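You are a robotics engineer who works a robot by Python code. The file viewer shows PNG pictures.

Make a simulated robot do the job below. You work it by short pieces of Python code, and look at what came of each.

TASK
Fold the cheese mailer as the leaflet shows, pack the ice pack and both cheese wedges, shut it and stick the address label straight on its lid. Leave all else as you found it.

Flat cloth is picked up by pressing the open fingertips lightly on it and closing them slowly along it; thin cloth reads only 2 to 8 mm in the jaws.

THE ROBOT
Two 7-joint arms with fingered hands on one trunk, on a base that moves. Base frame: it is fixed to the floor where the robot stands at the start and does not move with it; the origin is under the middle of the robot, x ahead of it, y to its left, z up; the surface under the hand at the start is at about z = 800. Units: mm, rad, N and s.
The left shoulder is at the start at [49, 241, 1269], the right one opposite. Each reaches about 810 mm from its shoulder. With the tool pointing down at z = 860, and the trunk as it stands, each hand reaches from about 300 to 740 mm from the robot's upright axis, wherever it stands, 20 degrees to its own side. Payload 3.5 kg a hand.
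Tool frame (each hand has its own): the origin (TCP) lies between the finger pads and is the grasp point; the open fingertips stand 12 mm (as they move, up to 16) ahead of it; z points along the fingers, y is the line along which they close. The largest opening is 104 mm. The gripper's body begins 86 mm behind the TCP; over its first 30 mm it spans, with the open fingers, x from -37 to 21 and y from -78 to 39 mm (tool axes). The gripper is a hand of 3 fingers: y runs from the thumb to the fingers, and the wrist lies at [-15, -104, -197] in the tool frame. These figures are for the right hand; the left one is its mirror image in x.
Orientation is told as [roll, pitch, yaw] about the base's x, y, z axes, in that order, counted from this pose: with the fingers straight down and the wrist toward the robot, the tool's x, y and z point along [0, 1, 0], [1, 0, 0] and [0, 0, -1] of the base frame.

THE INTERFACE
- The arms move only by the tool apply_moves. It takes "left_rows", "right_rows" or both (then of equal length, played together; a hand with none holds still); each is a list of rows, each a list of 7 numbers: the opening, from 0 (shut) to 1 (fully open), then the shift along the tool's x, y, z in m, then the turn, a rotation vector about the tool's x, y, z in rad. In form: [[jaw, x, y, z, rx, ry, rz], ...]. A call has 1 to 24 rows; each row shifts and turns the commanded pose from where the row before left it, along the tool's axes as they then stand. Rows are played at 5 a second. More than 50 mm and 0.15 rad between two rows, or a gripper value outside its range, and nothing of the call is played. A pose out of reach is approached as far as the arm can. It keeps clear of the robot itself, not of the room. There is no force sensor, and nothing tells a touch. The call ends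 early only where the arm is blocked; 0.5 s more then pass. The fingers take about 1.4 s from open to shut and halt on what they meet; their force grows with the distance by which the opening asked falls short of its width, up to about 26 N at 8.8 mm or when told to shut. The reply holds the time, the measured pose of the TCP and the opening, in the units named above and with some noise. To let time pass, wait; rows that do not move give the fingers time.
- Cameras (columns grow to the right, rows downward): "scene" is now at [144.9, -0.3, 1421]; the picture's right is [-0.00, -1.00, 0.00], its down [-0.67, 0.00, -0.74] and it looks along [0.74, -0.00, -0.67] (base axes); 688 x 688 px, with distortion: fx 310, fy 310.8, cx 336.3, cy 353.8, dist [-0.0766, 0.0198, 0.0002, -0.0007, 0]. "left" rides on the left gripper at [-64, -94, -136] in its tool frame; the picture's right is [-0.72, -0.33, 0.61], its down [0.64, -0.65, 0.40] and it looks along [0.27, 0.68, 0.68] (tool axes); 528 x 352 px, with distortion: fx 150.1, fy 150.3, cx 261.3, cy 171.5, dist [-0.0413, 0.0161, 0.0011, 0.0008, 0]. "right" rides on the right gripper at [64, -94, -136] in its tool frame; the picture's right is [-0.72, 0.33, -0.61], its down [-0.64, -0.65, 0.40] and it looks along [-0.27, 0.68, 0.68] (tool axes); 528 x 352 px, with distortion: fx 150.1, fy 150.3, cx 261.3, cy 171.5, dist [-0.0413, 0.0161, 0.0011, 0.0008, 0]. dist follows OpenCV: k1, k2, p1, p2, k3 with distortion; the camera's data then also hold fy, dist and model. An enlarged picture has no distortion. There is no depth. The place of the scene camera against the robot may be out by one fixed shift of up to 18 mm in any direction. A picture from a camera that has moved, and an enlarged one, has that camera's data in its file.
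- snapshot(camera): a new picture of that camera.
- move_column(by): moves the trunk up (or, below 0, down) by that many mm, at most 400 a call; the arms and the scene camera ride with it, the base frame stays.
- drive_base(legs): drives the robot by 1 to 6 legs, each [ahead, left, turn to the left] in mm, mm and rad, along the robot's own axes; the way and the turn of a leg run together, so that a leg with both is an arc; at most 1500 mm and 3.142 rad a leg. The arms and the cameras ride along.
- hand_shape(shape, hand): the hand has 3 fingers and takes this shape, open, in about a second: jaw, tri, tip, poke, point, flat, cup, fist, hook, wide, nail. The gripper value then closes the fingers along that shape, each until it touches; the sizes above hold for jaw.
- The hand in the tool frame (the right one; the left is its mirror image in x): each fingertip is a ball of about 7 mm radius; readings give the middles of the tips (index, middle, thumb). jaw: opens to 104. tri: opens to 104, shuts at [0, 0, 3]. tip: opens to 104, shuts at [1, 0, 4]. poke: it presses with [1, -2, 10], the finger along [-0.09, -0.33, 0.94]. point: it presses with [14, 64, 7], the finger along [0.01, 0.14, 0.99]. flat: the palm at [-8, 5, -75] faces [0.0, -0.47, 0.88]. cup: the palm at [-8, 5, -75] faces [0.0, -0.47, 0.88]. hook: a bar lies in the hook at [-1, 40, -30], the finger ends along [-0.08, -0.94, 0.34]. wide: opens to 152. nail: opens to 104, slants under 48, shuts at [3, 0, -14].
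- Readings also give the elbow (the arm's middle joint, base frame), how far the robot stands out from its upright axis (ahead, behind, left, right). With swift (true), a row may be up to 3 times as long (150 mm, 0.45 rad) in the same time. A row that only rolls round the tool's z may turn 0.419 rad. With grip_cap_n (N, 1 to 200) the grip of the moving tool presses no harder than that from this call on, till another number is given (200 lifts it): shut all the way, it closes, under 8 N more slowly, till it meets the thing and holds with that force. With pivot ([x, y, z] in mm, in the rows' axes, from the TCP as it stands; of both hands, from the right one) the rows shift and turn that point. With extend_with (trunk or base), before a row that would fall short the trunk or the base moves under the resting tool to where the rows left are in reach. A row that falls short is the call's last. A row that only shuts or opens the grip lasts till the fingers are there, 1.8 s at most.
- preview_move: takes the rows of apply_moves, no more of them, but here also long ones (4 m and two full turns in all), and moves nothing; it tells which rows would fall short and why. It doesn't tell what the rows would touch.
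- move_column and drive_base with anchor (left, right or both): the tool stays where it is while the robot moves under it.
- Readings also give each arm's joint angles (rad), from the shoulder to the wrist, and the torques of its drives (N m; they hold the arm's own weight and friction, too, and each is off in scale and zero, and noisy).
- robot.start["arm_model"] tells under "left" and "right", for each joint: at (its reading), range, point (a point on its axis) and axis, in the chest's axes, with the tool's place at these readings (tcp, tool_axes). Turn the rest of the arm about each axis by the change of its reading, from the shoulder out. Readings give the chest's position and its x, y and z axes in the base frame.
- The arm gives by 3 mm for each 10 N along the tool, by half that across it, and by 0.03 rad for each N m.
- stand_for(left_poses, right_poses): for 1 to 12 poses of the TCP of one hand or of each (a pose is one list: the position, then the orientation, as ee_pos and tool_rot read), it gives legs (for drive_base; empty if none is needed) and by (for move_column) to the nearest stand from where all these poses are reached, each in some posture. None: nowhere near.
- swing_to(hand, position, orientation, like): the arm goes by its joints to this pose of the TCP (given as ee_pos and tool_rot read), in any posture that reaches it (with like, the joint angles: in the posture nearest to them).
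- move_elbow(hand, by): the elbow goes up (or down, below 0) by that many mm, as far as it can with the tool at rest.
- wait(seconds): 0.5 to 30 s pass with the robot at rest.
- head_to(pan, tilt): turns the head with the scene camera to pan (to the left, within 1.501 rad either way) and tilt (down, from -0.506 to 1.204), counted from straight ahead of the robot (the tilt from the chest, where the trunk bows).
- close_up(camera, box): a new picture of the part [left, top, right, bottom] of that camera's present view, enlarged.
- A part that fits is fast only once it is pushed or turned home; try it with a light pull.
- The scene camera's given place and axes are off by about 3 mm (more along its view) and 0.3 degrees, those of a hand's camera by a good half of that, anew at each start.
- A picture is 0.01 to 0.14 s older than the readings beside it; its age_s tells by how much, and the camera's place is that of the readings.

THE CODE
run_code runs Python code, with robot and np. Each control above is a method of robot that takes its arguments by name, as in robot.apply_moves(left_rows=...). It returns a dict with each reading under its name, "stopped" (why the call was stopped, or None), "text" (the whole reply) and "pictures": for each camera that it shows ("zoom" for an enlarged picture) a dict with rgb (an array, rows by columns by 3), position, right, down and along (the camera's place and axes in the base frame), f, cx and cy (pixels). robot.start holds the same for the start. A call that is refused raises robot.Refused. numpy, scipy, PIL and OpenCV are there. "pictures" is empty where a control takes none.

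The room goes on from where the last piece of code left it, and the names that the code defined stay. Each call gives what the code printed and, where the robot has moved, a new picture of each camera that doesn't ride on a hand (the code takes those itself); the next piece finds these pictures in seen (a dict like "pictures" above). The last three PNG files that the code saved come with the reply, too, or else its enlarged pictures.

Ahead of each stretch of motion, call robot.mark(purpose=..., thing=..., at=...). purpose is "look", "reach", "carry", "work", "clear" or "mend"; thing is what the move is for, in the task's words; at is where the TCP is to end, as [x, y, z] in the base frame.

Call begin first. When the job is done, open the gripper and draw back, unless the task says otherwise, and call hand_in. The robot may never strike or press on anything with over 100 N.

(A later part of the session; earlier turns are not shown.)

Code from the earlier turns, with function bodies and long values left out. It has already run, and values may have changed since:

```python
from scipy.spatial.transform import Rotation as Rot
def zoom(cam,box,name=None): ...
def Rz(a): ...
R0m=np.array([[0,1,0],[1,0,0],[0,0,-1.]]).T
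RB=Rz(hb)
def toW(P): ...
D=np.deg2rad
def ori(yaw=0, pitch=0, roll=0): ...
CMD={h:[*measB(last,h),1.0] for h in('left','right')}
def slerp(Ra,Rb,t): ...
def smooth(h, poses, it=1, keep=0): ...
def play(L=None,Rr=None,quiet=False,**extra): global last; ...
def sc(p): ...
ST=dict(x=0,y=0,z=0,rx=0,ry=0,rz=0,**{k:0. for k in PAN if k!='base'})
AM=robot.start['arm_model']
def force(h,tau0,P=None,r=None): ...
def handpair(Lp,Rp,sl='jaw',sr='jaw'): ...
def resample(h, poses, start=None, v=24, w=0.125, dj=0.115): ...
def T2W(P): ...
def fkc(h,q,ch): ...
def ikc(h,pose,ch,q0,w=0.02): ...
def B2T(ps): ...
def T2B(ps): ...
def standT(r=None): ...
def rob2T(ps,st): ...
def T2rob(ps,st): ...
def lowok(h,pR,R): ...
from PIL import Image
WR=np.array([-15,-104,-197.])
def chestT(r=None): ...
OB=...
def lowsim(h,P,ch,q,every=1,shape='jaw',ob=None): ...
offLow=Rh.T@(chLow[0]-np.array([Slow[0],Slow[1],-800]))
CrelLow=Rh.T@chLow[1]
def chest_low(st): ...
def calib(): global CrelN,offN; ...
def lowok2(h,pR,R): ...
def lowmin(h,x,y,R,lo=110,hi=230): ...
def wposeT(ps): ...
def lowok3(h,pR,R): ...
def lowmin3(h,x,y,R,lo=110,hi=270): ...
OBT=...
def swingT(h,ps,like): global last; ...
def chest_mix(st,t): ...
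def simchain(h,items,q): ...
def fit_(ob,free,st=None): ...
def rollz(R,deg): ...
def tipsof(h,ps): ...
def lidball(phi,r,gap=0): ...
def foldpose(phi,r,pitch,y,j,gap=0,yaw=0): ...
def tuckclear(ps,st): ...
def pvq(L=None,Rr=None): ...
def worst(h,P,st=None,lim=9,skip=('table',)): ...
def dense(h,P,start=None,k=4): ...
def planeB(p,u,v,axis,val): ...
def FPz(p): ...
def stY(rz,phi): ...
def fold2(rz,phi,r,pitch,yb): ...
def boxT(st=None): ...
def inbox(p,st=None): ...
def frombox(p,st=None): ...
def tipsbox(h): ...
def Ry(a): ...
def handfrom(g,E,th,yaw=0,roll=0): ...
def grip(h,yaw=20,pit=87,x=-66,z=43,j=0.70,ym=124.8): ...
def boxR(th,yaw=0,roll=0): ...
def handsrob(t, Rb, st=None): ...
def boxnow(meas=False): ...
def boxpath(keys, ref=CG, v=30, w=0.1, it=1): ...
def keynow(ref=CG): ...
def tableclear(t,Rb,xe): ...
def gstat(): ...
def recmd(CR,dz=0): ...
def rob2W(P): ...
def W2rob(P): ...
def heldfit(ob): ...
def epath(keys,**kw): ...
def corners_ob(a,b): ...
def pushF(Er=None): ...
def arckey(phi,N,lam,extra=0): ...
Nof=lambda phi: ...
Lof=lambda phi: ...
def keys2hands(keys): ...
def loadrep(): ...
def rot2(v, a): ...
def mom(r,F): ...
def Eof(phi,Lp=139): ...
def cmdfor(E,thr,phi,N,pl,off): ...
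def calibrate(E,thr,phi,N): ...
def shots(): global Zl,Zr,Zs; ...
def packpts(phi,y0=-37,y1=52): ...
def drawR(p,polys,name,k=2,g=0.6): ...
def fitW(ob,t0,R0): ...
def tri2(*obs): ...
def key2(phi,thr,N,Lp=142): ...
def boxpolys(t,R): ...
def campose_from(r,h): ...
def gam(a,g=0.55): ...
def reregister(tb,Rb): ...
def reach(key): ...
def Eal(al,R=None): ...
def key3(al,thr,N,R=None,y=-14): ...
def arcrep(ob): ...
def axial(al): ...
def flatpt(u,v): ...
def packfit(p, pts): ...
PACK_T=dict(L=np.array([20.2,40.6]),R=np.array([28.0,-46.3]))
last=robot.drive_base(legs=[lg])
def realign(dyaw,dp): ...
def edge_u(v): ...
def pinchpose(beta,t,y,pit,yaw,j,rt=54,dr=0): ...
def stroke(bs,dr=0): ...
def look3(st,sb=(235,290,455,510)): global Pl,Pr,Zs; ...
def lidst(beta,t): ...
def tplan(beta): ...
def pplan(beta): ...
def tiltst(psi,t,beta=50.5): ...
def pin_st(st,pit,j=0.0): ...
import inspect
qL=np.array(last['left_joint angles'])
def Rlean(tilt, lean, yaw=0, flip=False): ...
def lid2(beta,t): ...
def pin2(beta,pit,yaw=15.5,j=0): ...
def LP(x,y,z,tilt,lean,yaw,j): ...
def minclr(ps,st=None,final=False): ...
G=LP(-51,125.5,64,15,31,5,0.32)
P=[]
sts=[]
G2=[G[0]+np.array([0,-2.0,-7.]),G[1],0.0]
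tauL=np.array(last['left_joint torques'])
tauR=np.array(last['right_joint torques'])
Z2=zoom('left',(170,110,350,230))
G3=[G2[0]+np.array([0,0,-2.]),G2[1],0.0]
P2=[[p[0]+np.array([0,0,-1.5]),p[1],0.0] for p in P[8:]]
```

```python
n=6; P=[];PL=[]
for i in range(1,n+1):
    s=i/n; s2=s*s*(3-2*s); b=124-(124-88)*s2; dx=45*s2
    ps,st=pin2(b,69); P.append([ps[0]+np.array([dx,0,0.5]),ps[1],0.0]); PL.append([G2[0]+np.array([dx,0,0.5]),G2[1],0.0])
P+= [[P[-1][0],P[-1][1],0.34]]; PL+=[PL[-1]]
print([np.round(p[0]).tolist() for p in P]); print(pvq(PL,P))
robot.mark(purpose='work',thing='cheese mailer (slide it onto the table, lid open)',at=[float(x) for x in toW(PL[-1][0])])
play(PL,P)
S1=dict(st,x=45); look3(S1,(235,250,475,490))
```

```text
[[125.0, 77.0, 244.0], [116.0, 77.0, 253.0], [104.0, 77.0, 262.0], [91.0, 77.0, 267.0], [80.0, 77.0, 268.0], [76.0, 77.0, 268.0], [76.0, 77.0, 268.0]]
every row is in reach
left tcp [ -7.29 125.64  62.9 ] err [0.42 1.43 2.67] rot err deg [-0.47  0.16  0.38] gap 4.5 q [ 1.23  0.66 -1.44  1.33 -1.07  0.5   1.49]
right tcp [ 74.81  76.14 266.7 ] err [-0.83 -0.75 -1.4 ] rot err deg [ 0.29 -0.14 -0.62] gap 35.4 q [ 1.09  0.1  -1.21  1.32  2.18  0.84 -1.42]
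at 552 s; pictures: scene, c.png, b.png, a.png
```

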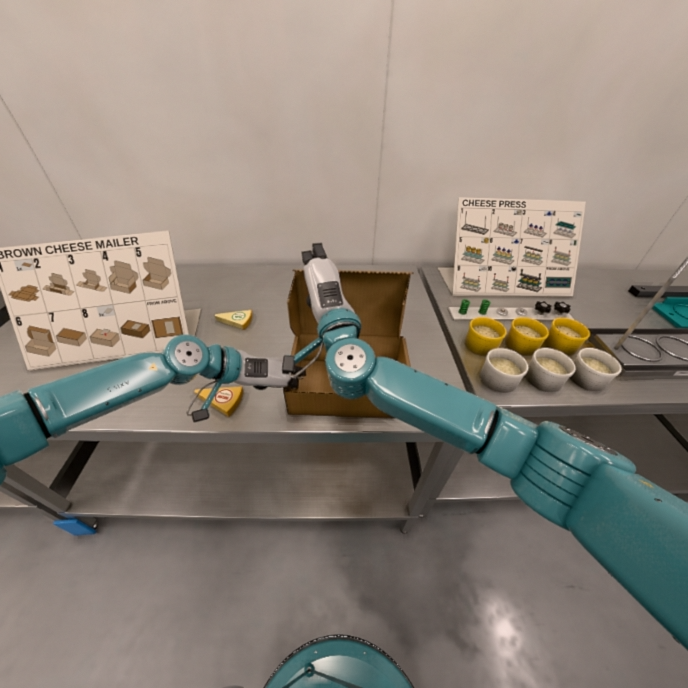

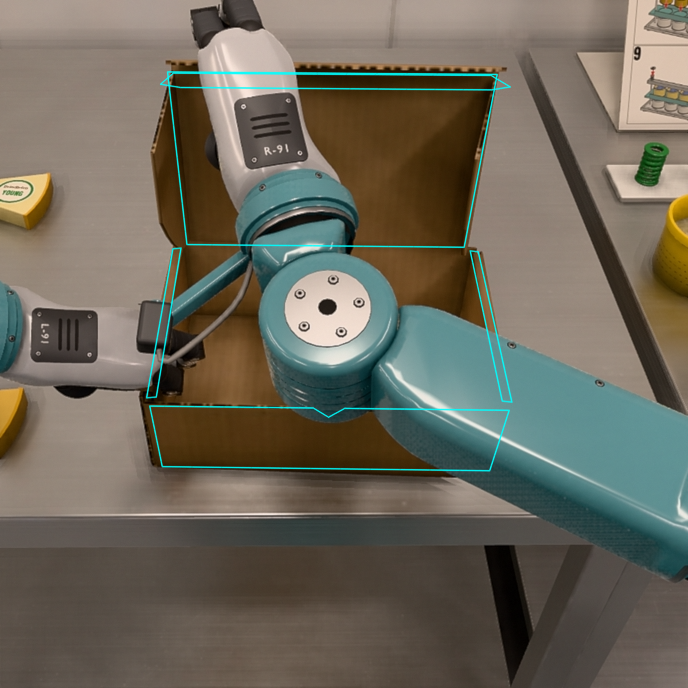

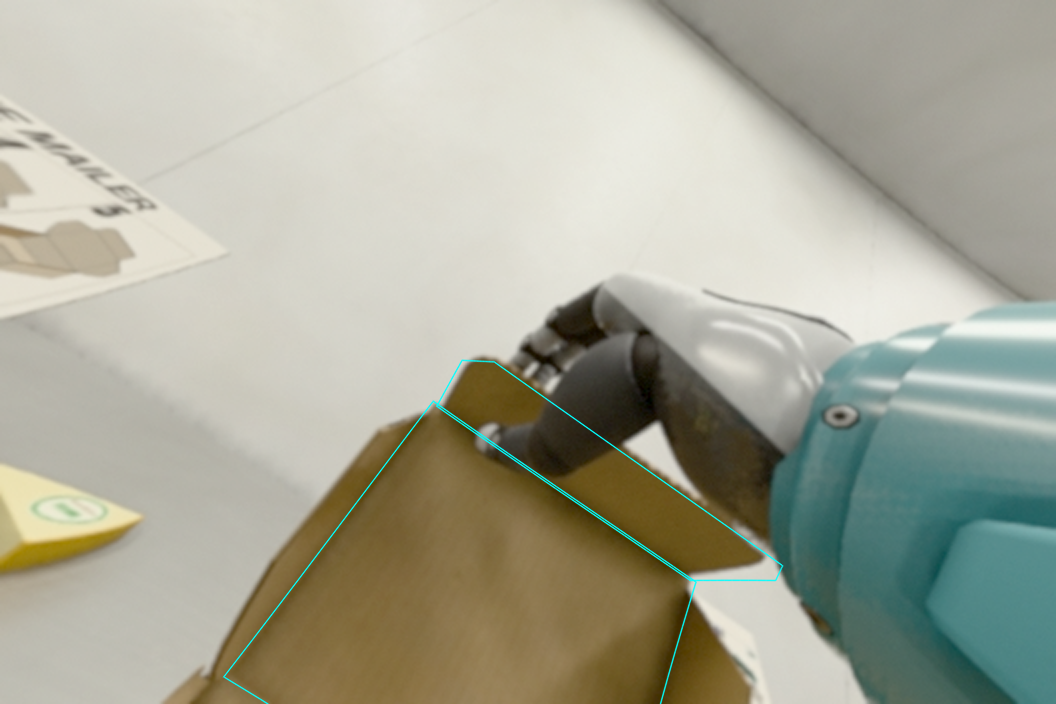

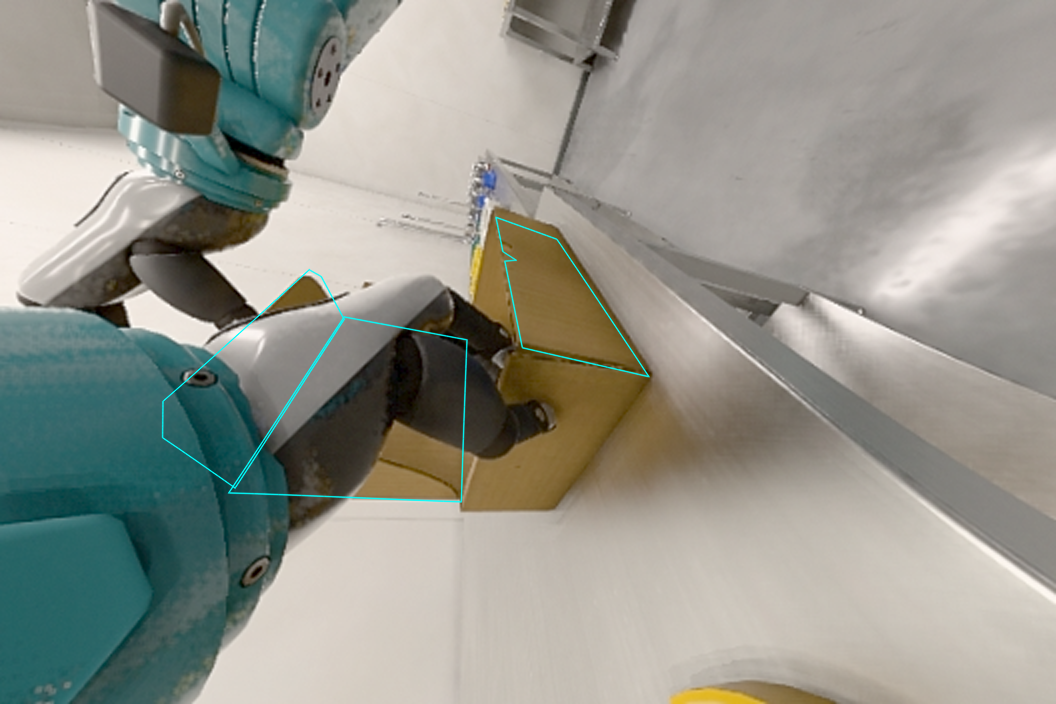

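```python
print({k:(np.array(v[0]).tolist(),np.array(v[1]).tolist()) for k,v in OBT.items()}); print({k:(np.array(v[0]).tolist(),np.array(v[1]).tolist()) for k,v in OB.items()})
print(PACK_T); print([k for k in last if 'out' in k or 'stand' in k or 'reach' in k]); print(last['text'][-900:])
```

```text
{'top': ([5, -3000, -50], [700, 5, 0]), 'box': ([55, -1225, 0], [240, -968, 86]), 'w1': ([45, -800, 0], [135, -695, 22]), 'leaf': ([180, -645, 0], [450, -200, 270])}
{'top': ([0, -1400, -50], [700, 5, 0]), 'leg': ([34, -43, -770], [70, -8, -50]), 'shelf': ([32, -1400, -625], [700, -8, -598]), 'ntop': ([20, 60, -55], [700, 1500, 0]), 'nleg': ([45, 95, -770], [85, 135, -50]), 'nshelf': ([43, 95, -625], [700, 1500, -598])}
{'L': array([20.2, 40.6]), 'R': array([ 28. , -46.3])}
["left joints allow a turn about the tool's z of", "right joints allow a turn about the tool's z of", 'stands out']
 1.494]
left_joint torques: [12.83, 1.46, 5.66, 1.44, 0.4, -0.43, 0.09]
left_elbow: [295.8, -596.0, 1087.1]
right_ee_pos: [783.9, -777.8, 1066.7]
right_tool_rot: [0.012, -1.208, 0.599]
right_finger_gap: 35.4
right_shape: jaw
right_fingertips: [[6.1, 24.2, 4.3], [-10.5, 23.6, 4.2], [-0.4, -26.1, 2.7]]
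right_joint angles: [1.091, 0.105, -1.208, 1.318, 2.176, 0.836, -1.422]
right_joint torques: [14.27, -2.78, 4.3, 3.84, -0.55, 0.15, 0.08]
right_elbow: [552.5, -1190.0, 1035.0]
left joints allow a turn about the tool's z of: [2.269, -2.269]
right joints allow a turn about the tool's z of: [2.094, -5.061]
trunk travel left (down, up): [-296.0, 458.0]
robot x, y, heading: [161.0, -1073.4, 0.371]
stands out: [711.0, 240.0, 472.0, 316.0]
chest position: [208.1, -1057.8, 1202.1]
chest axes: [[0.9264, 0.3531, -0.1307], [-0.3562, 0.9344, 0.0], [0.1221, 0.0465, 0.9914]]
head pan, tilt: [0.002, 0.752]
at 552 s; pictures: none, as the robot has not moved
```

```python
print(np.round(offLow),np.round(CrelLow,2).tolist(),np.round(offN))
OB['leg']=([33.5,-43,-770],[70,-7,-50]); OB['shelf']=([32,-1400,-625],[700,-7,-598]); OB['nleg']=([50,92,-770],[90,135,-50]); OB['nshelf']=([48,92,-625],[700,1500,-598])
def pickT(v,z,yaw,pit,roll,j,du=0):
    R=ori(yaw,pit,roll); u=np.interp(v,[-46.3,40.6],[28,20.2])+du
    return [np.array([u,v,z-800.])-R@np.array([0,0,3.3]),R,j]
WL=WR*np.array([-1,1,1])
for pit,roll,v,z in [(-14,-10,18,114),(-14,-10,14,114),(-18,-12,14,112),(-10,-8,18,116),(-20,-10,14,108)]:
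    ps=pickT(v,z,8,pit,roll,0.4); w=ps[0]+ps[1]@WL
    for hd in (-15,):
        sh=np.array([-100,w[1]]); s0=sh-(Rz(D(hd))@np.array([187,240,0]))[:2]; st=(s0[0],s0[1],hd)
        chl=chest_low(st); shl=fkc('left',qL,chl)[2][1]
        print((pit,roll,v,z),'wrist',np.round(w+[0,0,800]),'d',round(np.linalg.norm(w-shl)),np.round(st), lowok3('left',T2rob(ps,st)[0]+[0,0,800],T2rob(ps,st)[1])[0])
        lowsim('left',[ps],chl,[0.3,0.1,0,0.5,0,0,0])
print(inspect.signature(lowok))
```

```text
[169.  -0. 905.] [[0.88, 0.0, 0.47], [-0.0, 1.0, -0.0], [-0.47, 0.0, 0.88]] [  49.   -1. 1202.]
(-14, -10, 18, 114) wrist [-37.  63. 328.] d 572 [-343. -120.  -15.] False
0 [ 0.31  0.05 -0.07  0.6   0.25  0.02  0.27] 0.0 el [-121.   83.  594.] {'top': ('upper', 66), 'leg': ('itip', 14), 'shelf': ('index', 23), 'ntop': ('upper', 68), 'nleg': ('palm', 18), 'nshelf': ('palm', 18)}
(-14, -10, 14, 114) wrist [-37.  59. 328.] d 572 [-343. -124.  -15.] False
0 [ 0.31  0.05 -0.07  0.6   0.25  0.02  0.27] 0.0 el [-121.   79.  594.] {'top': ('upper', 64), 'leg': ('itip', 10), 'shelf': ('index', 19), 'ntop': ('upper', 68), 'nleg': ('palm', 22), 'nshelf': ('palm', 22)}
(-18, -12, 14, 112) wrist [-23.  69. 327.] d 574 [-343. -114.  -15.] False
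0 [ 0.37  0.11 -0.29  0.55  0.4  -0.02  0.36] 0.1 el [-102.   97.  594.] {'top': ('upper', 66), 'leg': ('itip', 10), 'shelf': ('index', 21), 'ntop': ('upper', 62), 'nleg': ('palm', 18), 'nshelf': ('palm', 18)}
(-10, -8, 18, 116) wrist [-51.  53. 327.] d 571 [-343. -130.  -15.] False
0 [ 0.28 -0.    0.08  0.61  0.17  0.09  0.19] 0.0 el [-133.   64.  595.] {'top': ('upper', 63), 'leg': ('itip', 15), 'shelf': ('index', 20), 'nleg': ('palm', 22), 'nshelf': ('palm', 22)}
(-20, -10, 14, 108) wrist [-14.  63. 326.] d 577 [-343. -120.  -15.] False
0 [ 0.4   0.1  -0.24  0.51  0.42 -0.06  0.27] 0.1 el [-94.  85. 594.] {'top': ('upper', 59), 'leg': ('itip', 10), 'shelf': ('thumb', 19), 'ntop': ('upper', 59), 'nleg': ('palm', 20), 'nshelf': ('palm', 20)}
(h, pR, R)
at 552 s; pictures: scene
```

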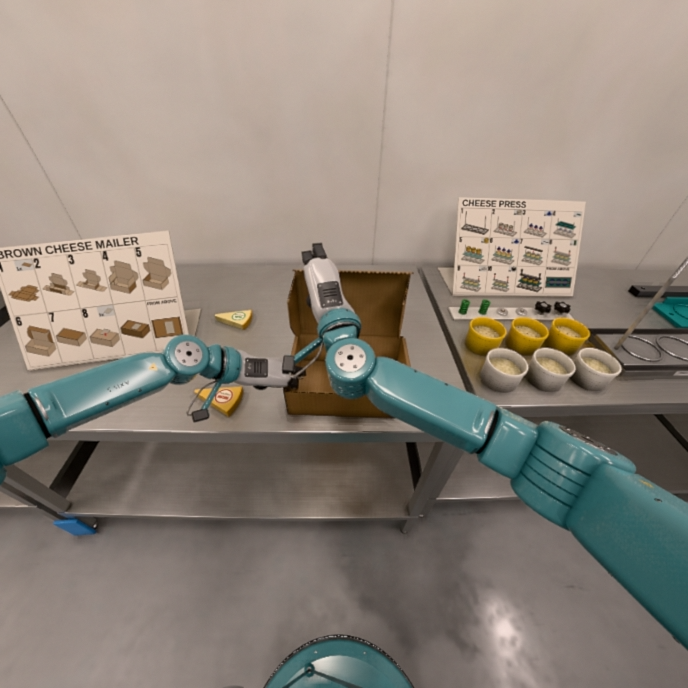

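```python
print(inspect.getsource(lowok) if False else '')
def minz(v,pit,roll,shu,hd=-15,yaw=8):
    lo,hi=95,150
    ps=pickT(v,115,yaw,pit,roll,0.4); w=ps[0]+ps[1]@WL
    s0=np.array([shu,w[1]])-(Rz(D(hd))@np.array([187,240,0]))[:2]; st=(s0[0],s0[1],hd)
    for _ in range(5):
        m=(lo+hi)/2; pr=T2rob(pickT(v,m,yaw,pit,roll,0.4),st); ok,t=lowok3('left',pr[0]+[0,0,800],pr[1])
        if ok: hi=m
        else: lo=m
    return round(hi),np.round(st).tolist(),t
r=minz(16,-14,-10,-100); print(r[:2]); print(r[2][:600])
for a in [(16,-14,-10,-70),(16,-14,-10,-45),(16,-20,-5,-70),(16,-26,-5,-60),(16,-14,0,-70),(16,-8,-5,-70)]: print(a,minz(*a)[:2])
```

```text
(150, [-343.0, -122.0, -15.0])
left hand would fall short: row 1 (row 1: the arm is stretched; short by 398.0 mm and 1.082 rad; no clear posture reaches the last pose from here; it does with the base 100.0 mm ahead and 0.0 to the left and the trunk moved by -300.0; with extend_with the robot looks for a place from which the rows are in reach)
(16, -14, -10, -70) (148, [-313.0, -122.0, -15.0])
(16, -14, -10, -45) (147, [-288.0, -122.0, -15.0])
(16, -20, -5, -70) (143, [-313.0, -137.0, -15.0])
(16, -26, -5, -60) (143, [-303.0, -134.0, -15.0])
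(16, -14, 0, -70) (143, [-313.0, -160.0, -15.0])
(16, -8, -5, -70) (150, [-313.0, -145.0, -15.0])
at 552 s; pictures: scene
```

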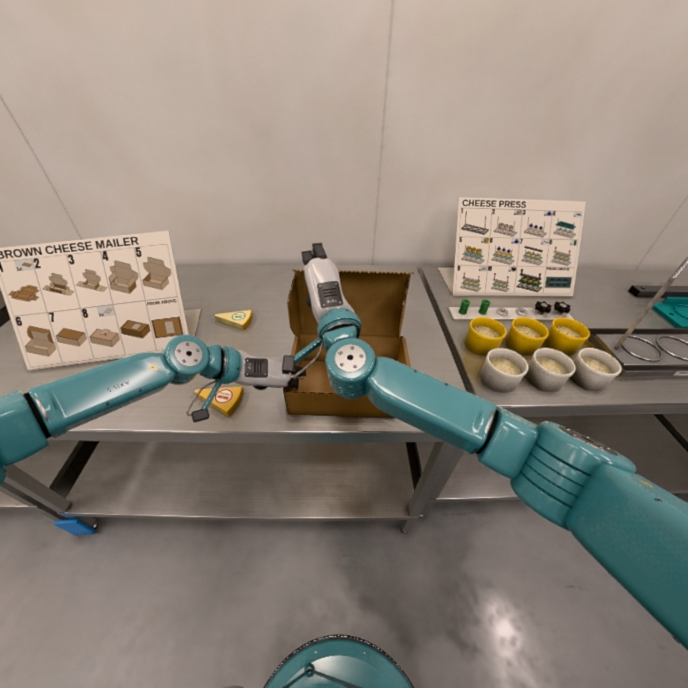

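```python
print(minz(16,-20,-5,-70)[2][:400])
st=(-313,-137,-15); pr=T2rob(pickT(16,146,8,-20,-5,0.4),st); print(lowok3('left',pr[0]+[0,0,800],pr[1])[1][:400])
def T2pose(ps):
    b=T2B(ps); Rw=RB@b[1]; e=Rot.from_matrix(Rw@R0m.T).as_euler('xyz'); return [float(x) for x in list(T2W(ps[0]))+list(e)]
print(T2pose(B2T(CMD['left'])), last['left_ee_pos'], last['left_tool_rot'])
for z in (125,115,108,100,92):
    for pit,roll in ((-14,-10),(-22,-5)):
        try:
            r=robot.stand_for(left_poses=[T2pose(pickT(16,z,8,pit,roll,0.4))]); print(z,pit,{k:r[k] for k in r if k in('legs','by')})
        except Exception as e: print(z,pit,str(e)[:150])
```

```text
left hand would fall short: row 1 (row 1: joint 7 at its end (1 is at the shoulder); short by 400.0 mm and 1.082 rad; no clear posture reaches the last pose from here; it does with the base 100.0 mm ahead and 0.0 to the left and the trunk moved by -300.0; with extend_with the robot looks for a place from which the rows are in reach)
left hand would fall short: row 1 (row 1: joint 7 at its end (1 is at the shoulder); short by 393.0 mm and 1.065 rad; the last pose is in reach with the trunk moved by -250.0 mm; with extend_with the robot looks for a place from which the rows are in reach)
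[689.8921856092456, -760.9873003345308, 860.2322681095555, 0.556479975015088, -0.22371259446603742, -1.2701961420529222] [689.8, -759.5, 862.9] [0.554, -0.232, -1.263]
125 -14 {'legs': None, 'by': None}
125 -22 {'legs': None, 'by': None}
115 -14 {'legs': None, 'by': None}
115 -22 {'legs': None, 'by': None}
108 -14 {'legs': None, 'by': None}
108 -22 {'legs': None, 'by': None}
100 -14 {'legs': None, 'by': None}
100 -22 {'legs': None, 'by': None}
92 -14 {'legs': None, 'by': None}
92 -22 {'legs': None, 'by': None}
at 552 s; pictures: scene
```

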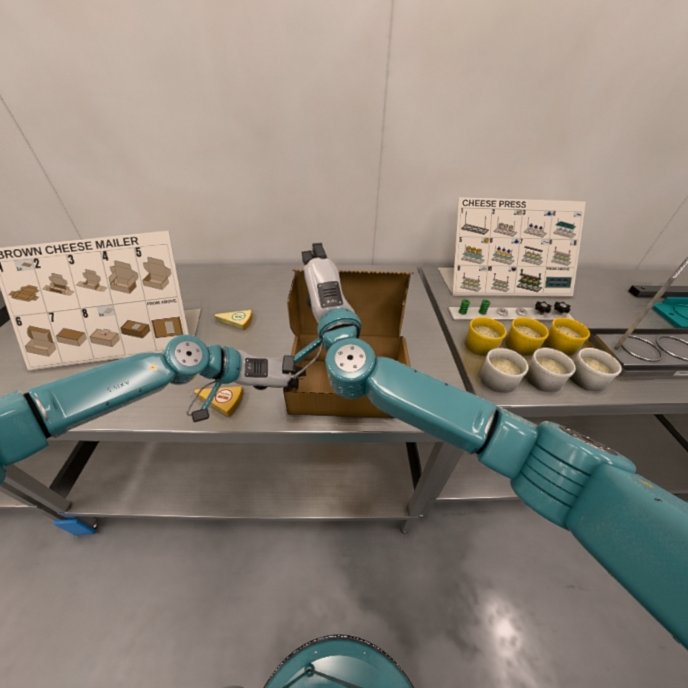

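```python
import re
for pit,roll in ((-14,-10),(-8,-8),(-22,-5)):
    for z in (115,108,100,92,84):
        ps=pickT(16,z,8,pit,roll,0.4); w=ps[0]+ps[1]@WL
        s0=np.array([-95,w[1]])-(Rz(D(-15))@np.array([287,240,0]))[:2]; st=(s0[0],s0[1],-15)
        pr=T2rob(ps,st); t=lowok3('left',pr[0]+[0,0,800],pr[1])[1]; m=re.search(r'it does with[^;]*|in reach with[^;]*',t)
        print(pit,z,'wrist z',round(w[2]+800),m.group(0) if m else t[-120:])
```

```text
-14 115 wrist z 329  posture reaches the last pose from here; with extend_with the robot looks for a place from which the rows are in reach)
-14 108 wrist z 322  posture reaches the last pose from here; with extend_with the robot looks for a place from which the rows are in reach)
-14 100 wrist z 314  posture reaches the last pose from here; with extend_with the robot looks for a place from which the rows are in reach)
-14 92 wrist z 306  posture reaches the last pose from here; with extend_with the robot looks for a place from which the rows are in reach)
-14 84 wrist z 298  posture reaches the last pose from here; with extend_with the robot looks for a place from which the rows are in reach)
-8 115 wrist z 324  posture reaches the last pose from here; with extend_with the robot looks for a place from which the rows are in reach)
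-8 108 wrist z 317  posture reaches the last pose from here; with extend_with the robot looks for a place from which the rows are in reach)
-8 100 wrist z 309  posture reaches the last pose from here; with extend_with the robot looks for a place from which the rows are in reach)
-8 92 wrist z 301  posture reaches the last pose from here; with extend_with the robot looks for a place from which the rows are in reach)
-8 84 wrist z 293  posture reaches the last pose from here; with extend_with the robot looks for a place from which the rows are in reach)
-22 115 wrist z 338  posture reaches the last pose from here; with extend_with the robot looks for a place from which the rows are in reach)
-22 108 wrist z 331  posture reaches the last pose from here; with extend_with the robot looks for a place from which the rows are in reach)
-22 100 wrist z 323  posture reaches the last pose from here; with extend_with the robot looks for a place from which the rows are in reach)
-22 92 wrist z 315  posture reaches the last pose from here; with extend_with the robot looks for a place from which the rows are in reach)
-22 84 wrist z 307  posture reaches the last pose from here; with extend_with the robot looks for a place from which the rows are in reach)
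at 552 s; pictures: scene
```

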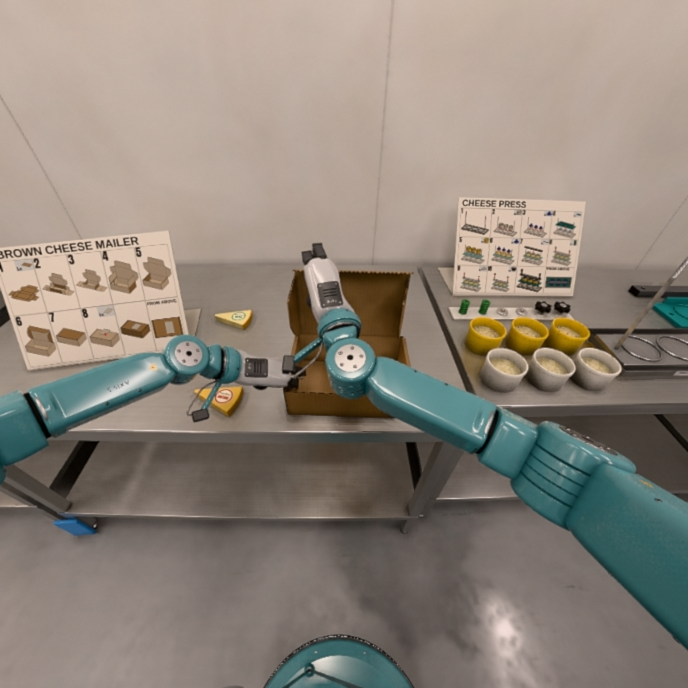

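```python
def q_(wx,wy,z,yaw=23,pit=-14,roll=-10):
    R=ori(yaw,pit,roll); w=R@WL; p=np.array([wx-w[0],wy-w[1],z])
    t=lowok3('left',p,R)[1]; m=re.search(r'it does with[^;]*|in reach with[^;]*',t)
    return (re.sub(r'[a-z]+ ?','',m.group(0)).strip() if m else '-')
for wx in (190,250,290,340,400):
    print(wx,[(z,q_(wx,250,z)) for z in (140,130,120,110,100)])
```

```text
190 [(140, '-'), (130, '-'), (120, '-'), (110, '-'), (100, '-')]
250 [(140, '-'), (130, '-'), (120, '-'), (110, '-'), (100, '-')]
290 [(140, '-'), (130, '-'), (120, '-'), (110, '-'), (100, '-')]
340 [(140, '-'), (130, '-'), (120, '-'), (110, '-'), (100, '-')]
400 [(140, '-'), (130, '-'), (120, '-'), (110, '-'), (100, '-')]
at 552 s; pictures: scene
```

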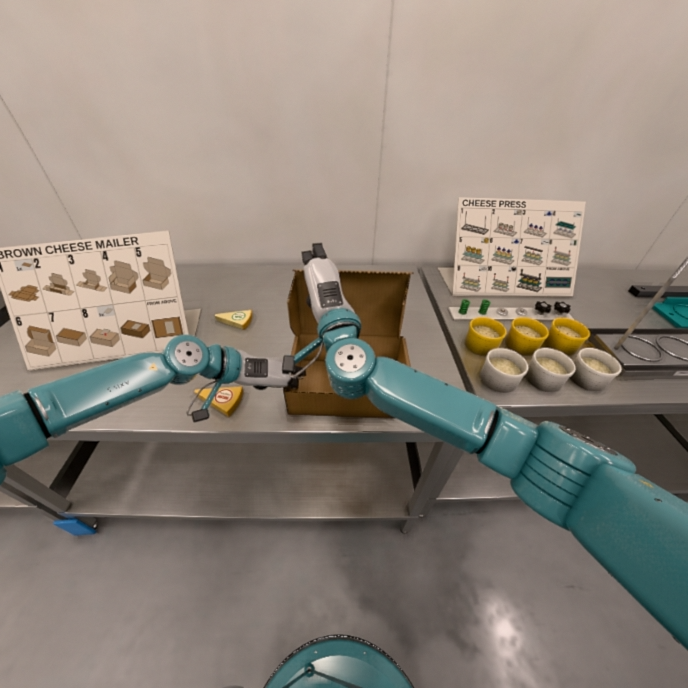

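```python
out=[]
def scan(name,o,d=0):
    if isinstance(o,dict):
        if 'left_ee_pos' in o: out.append((min(o['left_ee_pos'][2],o['right_ee_pos'][2]),name,'reading',o.get('chest position')))
        elif 'position' in o and 'along' in o: out.append((float(o['position'][2]),name,'cam',np.round(o['along'],2).tolist()))
        elif d<2:
            for k,v in list(o.items())[:20]: scan(f'{name}.{k}',v,d+1)
    elif isinstance(o,(list,tuple)) and d<2:
        for i,v in enumerate(o[:30]): scan(f'{name}[{i}]',v,d+1)
for k,v in list(globals().items()):
    if k not in('out',) and not k.startswith('__'): scan(k,v)
for r in sorted(out,key=lambda x:x[0])[:8]: print(r)
print(np.round(AM['left']['range'],2).tolist())
q0=np.array([0.3,0,0,0,0,0,0.])
for e in (0.6,0.45,0.3,0.15,0.0):
    q0[3]=e; pts=fkc('left',q0,chest_low((0,0,0)))[2]; print(e,round(np.linalg.norm(pts[5]-pts[1])),np.round(pts[1]+[0,0,800]))
```

```text
(258.2, 'Zq3c', 'cam', [-0.43, 0.1, -0.9])
(258.7, 'Zq3', 'cam', [-0.43, 0.12, -0.89])
(311.9, 'Zq4', 'cam', [-0.35, 0.14, -0.93])
(311.9, 'Zq5', 'cam', [-0.35, 0.14, -0.93])
(323.7, 'Zl0', 'cam', [0.58, 0.28, -0.76])
(324.4, 'Zr0', 'cam', [0.6, 0.24, -0.76])
(373.3, 'Zl_a', 'cam', [0.81, 0.39, -0.45])
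(373.8, 'Zl3', 'cam', [0.81, 0.39, -0.45])
[[-1.15, 2.97], [-0.4, 2.57], [-2.57, 2.57], [0.03, 2.51], [-2.86, 2.86], [-2.01, 2.01], [-3.0, 3.0]]
0.6 571 [187. 240. 896.]
0.45 578 [187. 240. 896.]
0.3 582 [187. 240. 896.]
0.15 583 [187. 240. 896.]
0.0 580 [187. 240. 896.]
at 552 s; pictures: none, as the robot has not moved
```

```python
Z1=sc(zoom('scene',(260,260,440,440)))
S1=dict(ST,x=45,rz=-1.2,lid=91-86,tuck=60)
s0=standT(); print(np.round(s0,1))
def robB(p,R,j,st=None): return T2B(rob2T([np.array(p,float)-[0,0,800],R,j],st or standT()))
LT=robB((300,245,490),ori(28,-14,-10),0.45); RTv=robB((340,-370,770),ori(10,5,0),0.4)
L0=CMD['left']; dx=np.array([45,0,0.])
up=[[L0[0],L0[1],0.32]]
w1=LP(-57,125,88,18,34,3,0.34); w1[0]=w1[0]+dx
w2=LP(-66,128,108,22,35,0,0.36); w2[0]=w2[0]+dx
mid=[np.array([-95,185,120.]),slerp(w2[1],LT[1],0.22),0.4]
mid2=[np.array([-200,235,70.]),slerp(w2[1],LT[1],0.45),0.42]
mid3=[np.array([-275,265,-70.]),slerp(w2[1],LT[1],0.72),0.45]
PL=up+smooth('left',resample('left',[w1,w2],start=up[0],v=20),0)+smooth('left',resample('left',[mid,mid2,mid3,LT],start=w2,v=42,w=0.13),0)
PLs=[list(x) for x in PL]
for _ in range(2):
    for i in range(4,len(PL)-1): PLs[i][0]=0.25*PL[i-1][0]+0.5*PL[i][0]+0.25*PL[i+1][0]
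    PL=[list(x) for x in PLs]
R0=CMD['right']; r1=[R0[0]-R0[1][:,2]*62,R0[1],0.36]
r2=[np.array([-80,-40,250.]),slerp(R0[1],RTv[1],0.2),0.4]; r3=[np.array([-200,-230,140.]),slerp(R0[1],RTv[1],0.6),0.4]
P=smooth('right',resample('right',[r1],v=22)+resample('right',[r2,r3,RTv],start=r1,v=42),2)
print(len(PL),len(P)); print(worst('left',dense('left',PL),S1,lim=12)); print(worst('right',dense('right',P),S1,lim=20))
n=max(len(P),len(PL)); print(min(handpair(PL[min(i,len(PL)-1)],P[min(i,len(P)-1)]) for i in range(n)))
print(pvq(PL,P))
OBT['box']=([45,-1195,0],[230,-920,86])
ch=chestT(); _=lowsim('left',[B2T(x) for x in PL],ch,last['left_joint angles'],every=3,ob=OBT); _=lowsim('right',[B2T(x) for x in P],ch,last['right_joint angles'],every=3,ob=OBT)
```

```text
[ -518.1 -1036.9     0.4]
23 18
{'index-front': 4.5, 'mtip-feL': 5.0, 'itip-feL': 6.5, 'ttip-feL': -0.4, 'index-feL': 7.6, 'middle-feL': 6.5, 'thumb-feL': 0.7, 'mtip-sideL': 8.5, 'itip-sideL': 10.0, 'ttip-sideL': -3.9, 'index-sideL': 11.1, 'middle-sideL': 10.0, 'thumb-sideL': -2.8, 'index-topL': 9.9, 'thumb-topL': 5.0, 'middle-topL': 6.5, 'mtip-inL': 1.6, 'itip-inL': 3.1, 'ttip-inL': 3.0, 'index-inL': 4.2, 'middle-inL': 3.1, 'thumb-inL': 4.1, 'ttip-topL': 11.9}
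{'mtip-tuck': 14.3, 'itip-tuck': 12.8, 'ttip-tuck': 17.5, 'index-tuck': 14.4, 'middle-tuck': 16.5, 'thumb-tuck': 17.9}
(np.float64(91.5), np.str_('palm'), np.str_('cam'))
left hand would fall short: row 21, 22, 23 (row 21: the arm would meet the robot's body; short by 40.0 mm and 0.105 rad; another posture of the arm reaches the last pose; with extend_with the robot looks for a place from which the rows are in reach)
0 [ 1.23  0.65 -1.44  1.33 -1.07  0.5   1.49] 0.0 el [-219. -638. 1085.] {'top': ('ttip', 45), 'box': ('index', -7)}
3 [ 1.17  0.73 -1.26  1.38 -0.92  0.68  1.25] 0.0 el [-235. -618. 1083.] {'box': ('ttip', 13)}
6 [ 1.32  1.02 -1.58  1.81 -1.11  0.25  1.87] 0.1 el [-280. -557. 1131.] {'box': ('itip', 37)}
9 [ 0.53  1.13 -0.79  2.12 -2.19  0.46  2.98] 0.1 el [-373. -535. 1071.] {}
12 [-0.18  0.69 -0.07  2.28 -2.42  0.84  2.98] 0.0 el [-494. -609.  968.] {}
15 [-0.36  0.3   0.07  2.19 -2.64  0.91  2.98] 0.0 el [-560. -708.  933.] {}
18 [-0.35 -0.    0.17  1.89 -2.81  0.8   2.98] 0.0 el [-563. -795.  919.] {}
21 [-0.02 -0.38  0.72  1.35 -2.84  0.64  2.54] 3.2 el [-471. -893.  913.] {}
22 [ 0.13 -0.38  0.96  1.1  -2.84  0.52  2.41] 4.7 el [-432. -889.  911.] {}
0 [ 1.08  0.16 -1.21  1.45  2.23  0.87 -1.5 ] 0.0 el [ -198. -1300.  1031.] {}
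3 [ 1.    0.34 -1.22  1.86  2.41  1.04 -1.71] 0.0 el [ -218. -1356.  1018.] {}
6 [ 0.89  0.67 -1.22  2.28  2.61  1.19 -1.81] 0.0 el [ -268. -1445.  1022.] {}
9 [ 0.75  1.06 -1.2   2.49  2.73  1.12 -1.7 ] 4.8 el [ -341. -1530.  1067.] {}
12 [ 0.59  1.46 -1.21  2.49  2.7   0.83 -1.45] 10.3 el [ -413. -1576.  1149.] {}
15 [ 0.5   1.55 -1.29  2.33  2.75  0.66 -1.42] 0.0 el [ -429. -1580.  1170.] {}
17 [ 0.54  1.52 -1.41  2.14  2.84  0.51 -1.47] 0.2 el [ -426. -1579.  1160.] {}
at 552 s; pictures: scene, 1795_zoom.png
```

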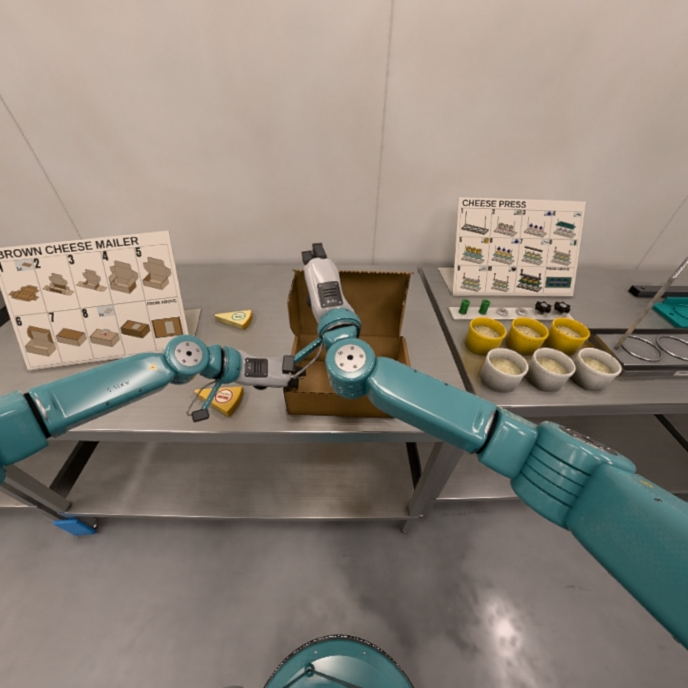

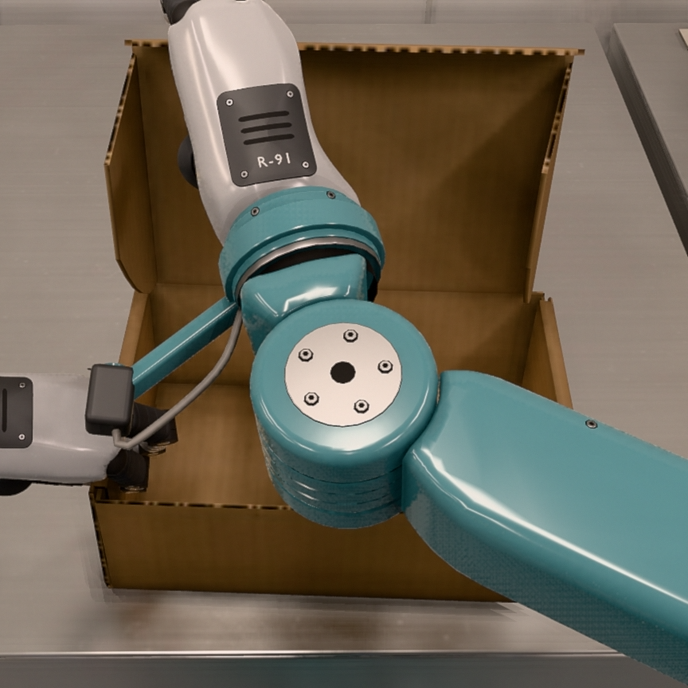

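```python
def jpath(h,qs,js,ch,n=40):
    from scipy.interpolate import make_interp_spline
    qs=np.array(qs,float); t=np.r_[0,np.cumsum(np.linalg.norm(np.diff(qs,axis=0),axis=1))]; t/=t[-1]
    sp=make_interp_spline(t,qs,k=min(2,len(qs)-1)); out=[]
    for s in np.linspace(0,1,n+1)[1:]:
        p,R,_=fkc(h,sp(s),ch); out.append(T2B([p,R,float(np.interp(s,t,js))]))
    return out
def inrob(ps,st=None):
    r=T2rob(B2T(ps),st or standT()); return np.round(r[0]+[0,0,800])
qLT,e=ikc('left',B2T(LT),ch,[0.0,0.15,0,0.9,0.2,-0.5,0.3]); print('qLT',np.round(qLT,2),e)
qw2,e=ikc('left',B2T(w2),ch,last['left_joint angles']); print(np.round(qw2,2),e)
qm=np.array([0.25,0.85,-0.6,2.0,-0.25,0.1,0.75])
JL=jpath('left',[qw2,qm,qLT],[0.36,0.4,0.45],ch); JL[-1]=LT
for x in JL[3::6]: print(inrob(x))
PL=up+resample('left',[w1,w2],start=up[0],v=20)+resample('left',JL,start=w2,v=44,w=0.135)
print(len(PL),worst('left',dense('left',PL[1:],start=PL[0]),S1,lim=12))
qr1,e=ikc('right',B2T(r1),ch,last['right_joint angles'])
qRT=np.array([-0.4,0.3,-0.2,1.3,0.3,0.3,-0.3]); qm=np.array([0.25,0.5,-0.8,2.0,1.3,0.75,-0.85])
JR=jpath('right',[qr1,qm,qRT],[0.36,0.4,0.4],ch)
for x in JR[3::6]: print('R',inrob(x))
P=resample('right',[r1],v=22)+resample('right',JR,start=r1,v=44,w=0.135)
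print(len(P),worst('right',dense('right',P),S1,lim=20))
n=max(len(P),len(PL)); print(min(handpair(PL[min(i,len(PL)-1)],P[min(i,len(P)-1)]) for i in range(n)))
print(pvq(PL,P))
OBT['box']=([45,-1195,0],[230,-925,86])
_=lowsim('left',[B2T(x) for x in PL],ch,last['left_joint angles'],every=3,ob=OBT); _=lowsim('right',[B2T(x) for x in P],ch,last['right_joint angles'],every=3,ob=OBT)
```

```text
qLT [-0.09  0.    0.11  1.11  0.05 -0.45  0.39] 0.0
[ 1.17  0.73 -1.26  1.38 -0.92  0.68  1.25] 0.0
[529.  84. 915.]
[478.  77. 938.]
[475.  94. 948.]
[505. 142. 922.]
[533. 226. 839.]
[486. 307. 681.]
[300. 245. 490.]
26 {'index-front': 6.7, 'ttip-feL': 11.9, 'thumb-sideL': 9.6, 'ttip-sideL': 8.4, 'ttip-topL': 11.9}
R [ 596.    7. 1085.]
R [ 549.  -39. 1079.]
R [ 513.  -76. 1058.]
R [ 491. -103. 1005.]
R [ 474. -136.  903.]
R [ 426. -194.  745.]
R [ 275. -281.  562.]
21 {'mtip-tuck': 15.0, 'itip-tuck': 13.1, 'ttip-tuck': 17.5, 'index-tuck': 14.4, 'middle-tuck': 16.8, 'thumb-tuck': 17.9}
(np.float64(91.5), np.str_('palm'), np.str_('cam'))
every row is in reach
0 [ 1.23  0.65 -1.44  1.33 -1.07  0.5   1.49] 0.0 el [-219. -638. 1085.] {'top': ('ttip', 45), 'box': ('index', -7)}
3 [ 1.17  0.73 -1.26  1.38 -0.92  0.68  1.25] 0.0 el [-235. -618. 1083.] {'box': ('ttip', 17)}
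6 [ 0.71  0.89 -0.97  1.82 -0.64  0.45  1.06] 0.0 el [-322. -579. 1033.] {'box': ('ttip', 68)}
9 [ 0.31  0.87 -0.64  2.01 -0.49  0.19  0.97] 0.0 el [-390. -580.  998.] {}
12 [ 0.13  0.76 -0.46  1.93 -0.47 -0.02  0.98] 0.0 el [-423. -601.  971.] {'top': ('ttip', 68), 'box': ('itip', 55)}
15 [ 0.05  0.64 -0.36  1.77 -0.45 -0.18  1.02] 0.0 el [-443. -626.  951.] {'top': ('ttip', 6), 'w1': ('mtip', 0)}
18 [-0.01  0.54 -0.32  1.57 -0.41 -0.31  1.08] 0.0 el [-457. -651.  935.] {'top': ('middle', 0), 'w1': ('middle', 57)}
21 [-0.03  0.44 -0.34  1.37 -0.32 -0.4   1.13] 0.0 el [-467. -678.  922.] {}
24 [-0.04  0.34 -0.41  1.17 -0.18 -0.45  1.16] 0.0 el [-472. -708.  911.] {}
25 [-0.04  0.31 -0.44  1.11 -0.12 -0.46  1.16] 0.0 el [-473. -719.  908.] {}
0 [ 1.08  0.16 -1.21  1.45  2.23  0.87 -1.5 ] 0.0 el [ -198. -1300.  1031.] {}
3 [ 0.95  0.32 -1.21  1.78  2.16  0.98 -1.46] 0.0 el [ -227. -1348.  1005.] {}
6 [ 0.7   0.62 -1.27  2.01  1.68  1.12 -0.99] 0.0 el [ -299. -1432.   984.] {}
9 [ 0.58  0.77 -1.39  1.9   1.5   1.17 -0.88] 0.0 el [ -342. -1470.   989.] {}
12 [ 0.49  0.81 -1.46  1.74  1.54  1.13 -0.88] 0.0 el [ -366. -1478.   986.] {'top': ('mtip', 61)}
15 [ 0.39  0.81 -1.51  1.57  1.63  1.08 -0.89] 0.0 el [ -388. -1477.   978.] {}
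18 [ 0.29  0.78 -1.55  1.41  1.74  1.02 -0.9 ] 0.0 el [ -411. -1471.   968.] {}
20 [ 0.21  0.75 -1.57  1.3   1.83  0.98 -0.9 ] 0.0 el [ -429. -1465.   960.] {}
at 552 s; pictures: scene
```

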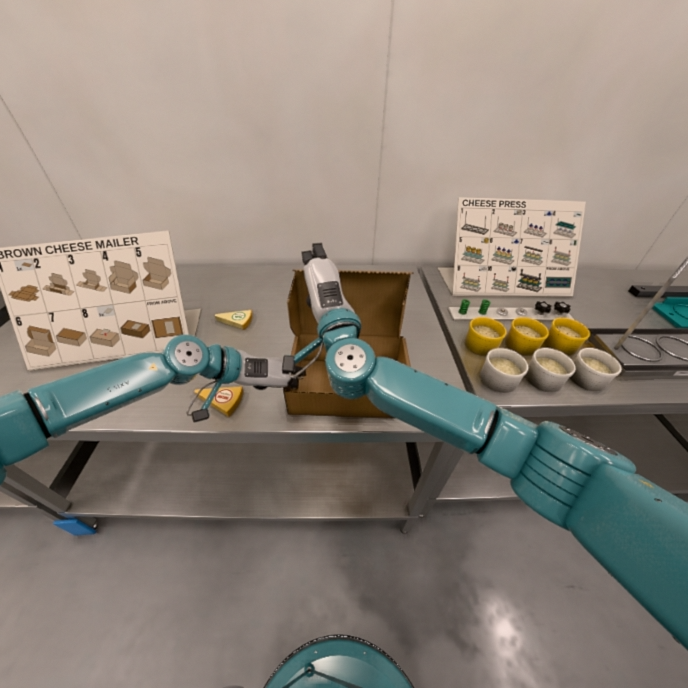

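```python
JL=jpath('left',[qw2,[0.35,0.9,-0.7,2.0,-0.4,0.15,0.9],[-0.3,0.5,-0.15,1.85,-0.1,-0.3,0.6],qLT],[0.36,0.4,0.42,0.45],ch); JL[-1]=LT
print([inrob(x).tolist() for x in JL[3::4]])
PL=up+resample('left',[w1,w2],start=up[0],v=20)+resample('left',JL,start=w2,v=46,w=0.14)
print(len(PL),worst('left',dense('left',PL[1:],start=PL[0]),S1,lim=12))
qRT=np.array([-0.55,0.42,-0.15,1.7,0.4,0.15,-0.3]); qm=np.array([0.2,0.55,-0.8,2.1,1.3,0.7,-0.85])
JR=jpath('right',[qr1,qm,qRT],[0.36,0.4,0.4],ch)
print([inrob(x).tolist() for x in JR[3::4]])
P=resample('right',[r1],v=22)+resample('right',JR,start=r1,v=40,w=0.13)
print(len(P),worst('right',dense('right',P),S1,lim=20))
n=max(len(P),len(PL)); print(min(handpair(PL[min(i,len(PL)-1)],P[min(i,len(P)-1)]) for i in range(n)))
print(pvq(PL,P))
_=lowsim('left',[B2T(x) for x in PL],ch,last['left_joint angles'],every=2,ob=OBT); _=lowsim('right',[B2T(x) for x in P],ch,last['right_joint angles'],every=4,ob=OBT)
rr=T2rob(B2T(P[-1]),standT()); simchain('right',[('n',rr[0]+[0,0,800],rr[1],0),('low',rr[0]+[0,0,800-297],rr[1],1)],qRT)
```

```text
[[544.0, 97.0, 926.0], [509.0, 92.0, 942.0], [490.0, 94.0, 949.0], [484.0, 107.0, 939.0], [483.0, 140.0, 901.0], [466.0, 198.0, 825.0], [427.0, 267.0, 735.0], [372.0, 320.0, 644.0], [319.0, 323.0, 558.0], [300.0, 245.0, 490.0]]
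24 {'index-front': 6.7, 'ttip-feL': 11.9, 'thumb-sideL': 9.6, 'ttip-sideL': 8.4, 'ttip-topL': 11.9}
[[594.0, 8.0, 1083.0], [558.0, -21.0, 1079.0], [524.0, -46.0, 1074.0], [496.0, -67.0, 1064.0], [474.0, -83.0, 1043.0], [457.0, -98.0, 1005.0], [443.0, -117.0, 946.0], [424.0, -149.0, 865.0], [383.0, -201.0, 762.0], [299.0, -277.0, 653.0]]
21 {'mtip-tuck': 15.0, 'itip-tuck': 13.1, 'ttip-tuck': 17.5, 'index-tuck': 14.4, 'middle-tuck': 16.8, 'thumb-tuck': 17.9}
(np.float64(91.5), np.str_('palm'), np.str_('cam'))
every row is in reach
0 [ 1.23  0.65 -1.44  1.33 -1.07  0.5   1.49] 0.0 el [-219. -638. 1085.] {'top': ('ttip', 45), 'box': ('index', -7)}
2 [ 1.2   0.71 -1.34  1.39 -1.    0.57  1.36] 0.0 el [-229. -623. 1087.] {'box': ('itip', 2)}
4 [ 1.03  0.82 -1.17  1.56 -0.82  0.59  1.19] 0.0 el [-265. -596. 1068.] {'box': ('ttip', 18)}
6 [ 0.71  0.92 -0.94  1.84 -0.63  0.39  1.08] 0.0 el [-325. -572. 1040.] {'box': ('ttip', 63)}
8 [ 0.4   0.9  -0.72  1.98 -0.54  0.2   1.02] 0.0 el [-375. -574. 1010.] {}
10 [ 0.16  0.83 -0.56  2.02 -0.51  0.04  1.01] 0.0 el [-418. -586.  986.] {}
12 [-0.02  0.77 -0.44  2.01 -0.5  -0.1   1.03] 0.0 el [-457. -598.  972.] {'top': ('ttip', 66)}
14 [-0.16  0.71 -0.36  1.96 -0.5  -0.23  1.07] 0.0 el [-491. -610.  966.] {'top': ('mtip', 36)}
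16 [-0.25  0.66 -0.31  1.87 -0.48 -0.34  1.11] 0.0 el [-514. -620.  963.] {'top': ('middle', 68)}
18 [-0.28  0.61 -0.29  1.73 -0.43 -0.42  1.15] 0.0 el [-525. -634.  957.] {}
20 [-0.25  0.52 -0.32  1.52 -0.35 -0.47  1.19] 0.0 el [-522. -656.  943.] {}
22 [-0.12  0.39 -0.41  1.24 -0.21 -0.48  1.2 ] 0.0 el [-493. -694.  919.] {}
23 [-0.04  0.32 -0.46  1.11 -0.13 -0.47  1.19] 0.0 el [-472. -716.  909.] {}
0 [ 1.08  0.16 -1.21  1.45  2.23  0.87 -1.5 ] 0.0 el [ -198. -1300.  1031.] {}
4 [ 0.86  0.41 -1.21  1.89  2.02  1.   -1.32] 0.0 el [ -250. -1375.   992.] {}
8 [ 0.62  0.77 -1.35  2.1   1.54  1.13 -0.91] 0.0 el [ -332. -1470.   995.] {}
12 [ 0.5   0.91 -1.46  1.98  1.53  1.09 -0.92] 0.0 el [ -371. -1501.  1008.] {}
16 [ 0.39  0.97 -1.53  1.84  1.66  1.04 -0.97] 0.0 el [ -398. -1512.  1012.] {}
20 [ 0.28  0.99 -1.59  1.7   1.84  1.   -1.  ] 0.0 el [ -422. -1516.  1013.] {}
n [-0.55  0.42 -0.15  1.7   0.4   0.15 -0.3 ] 0 el [ -86. -361.  966.]
low [-0.49  0.42 -0.13  1.72  0.36  0.42 -0.31] 0 el [ -28. -361.  719.]
at 552 s; pictures: scene
```

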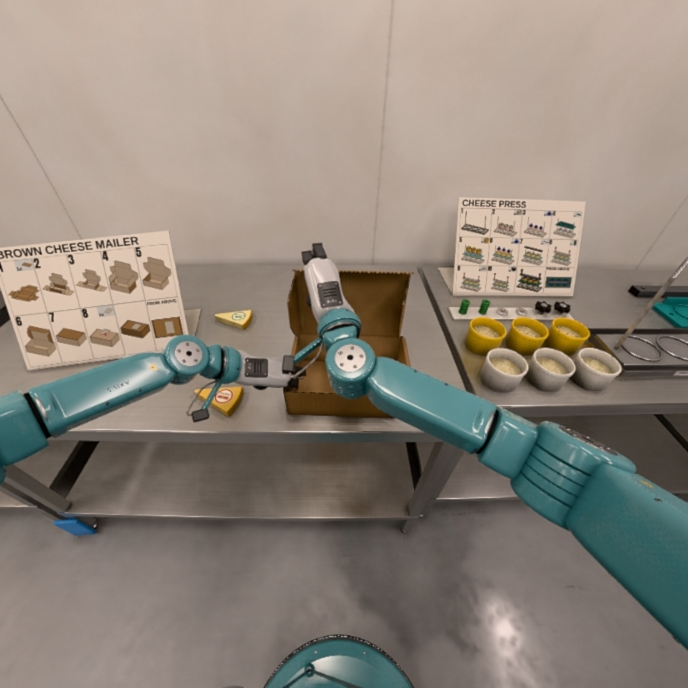

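```python
P=P[:-1]
robot.mark(purpose='clear',thing='cheese mailer',at=[float(x) for x in toW(PL[-1][0])])
play(PL,P)
Z1=sc(zoom('scene',(260,255,440,435))); Image.fromarray(gam(Z1['rgb'],0.7)).save('a.png')
print(last['stands out'],last['left_elbow'],last['right_elbow'])
```

```text
left tcp [-317.78  264.8  -312.3 ] err [-0.97  1.32 -2.3 ] rot err deg [-0.67 -0.06  0.53] gap 46.5 q [-0.05  0.29 -0.39  1.09 -0.09 -0.45  1.1 ]
right tcp [-292.3  -234.61 -124.7 ] err [-7.83  4.56 -1.02] rot err deg [ 0.15 -0.1  -0.85] gap 40.8 q [ 0.26  0.98 -1.54  1.75  1.79  1.02 -1.01]
[359.0, 240.0, 381.0, 541.0] [91.9, -764.9, 907.7] [417.1, -1485.2, 1009.5]
at 558 s; pictures: scene, a.png
```

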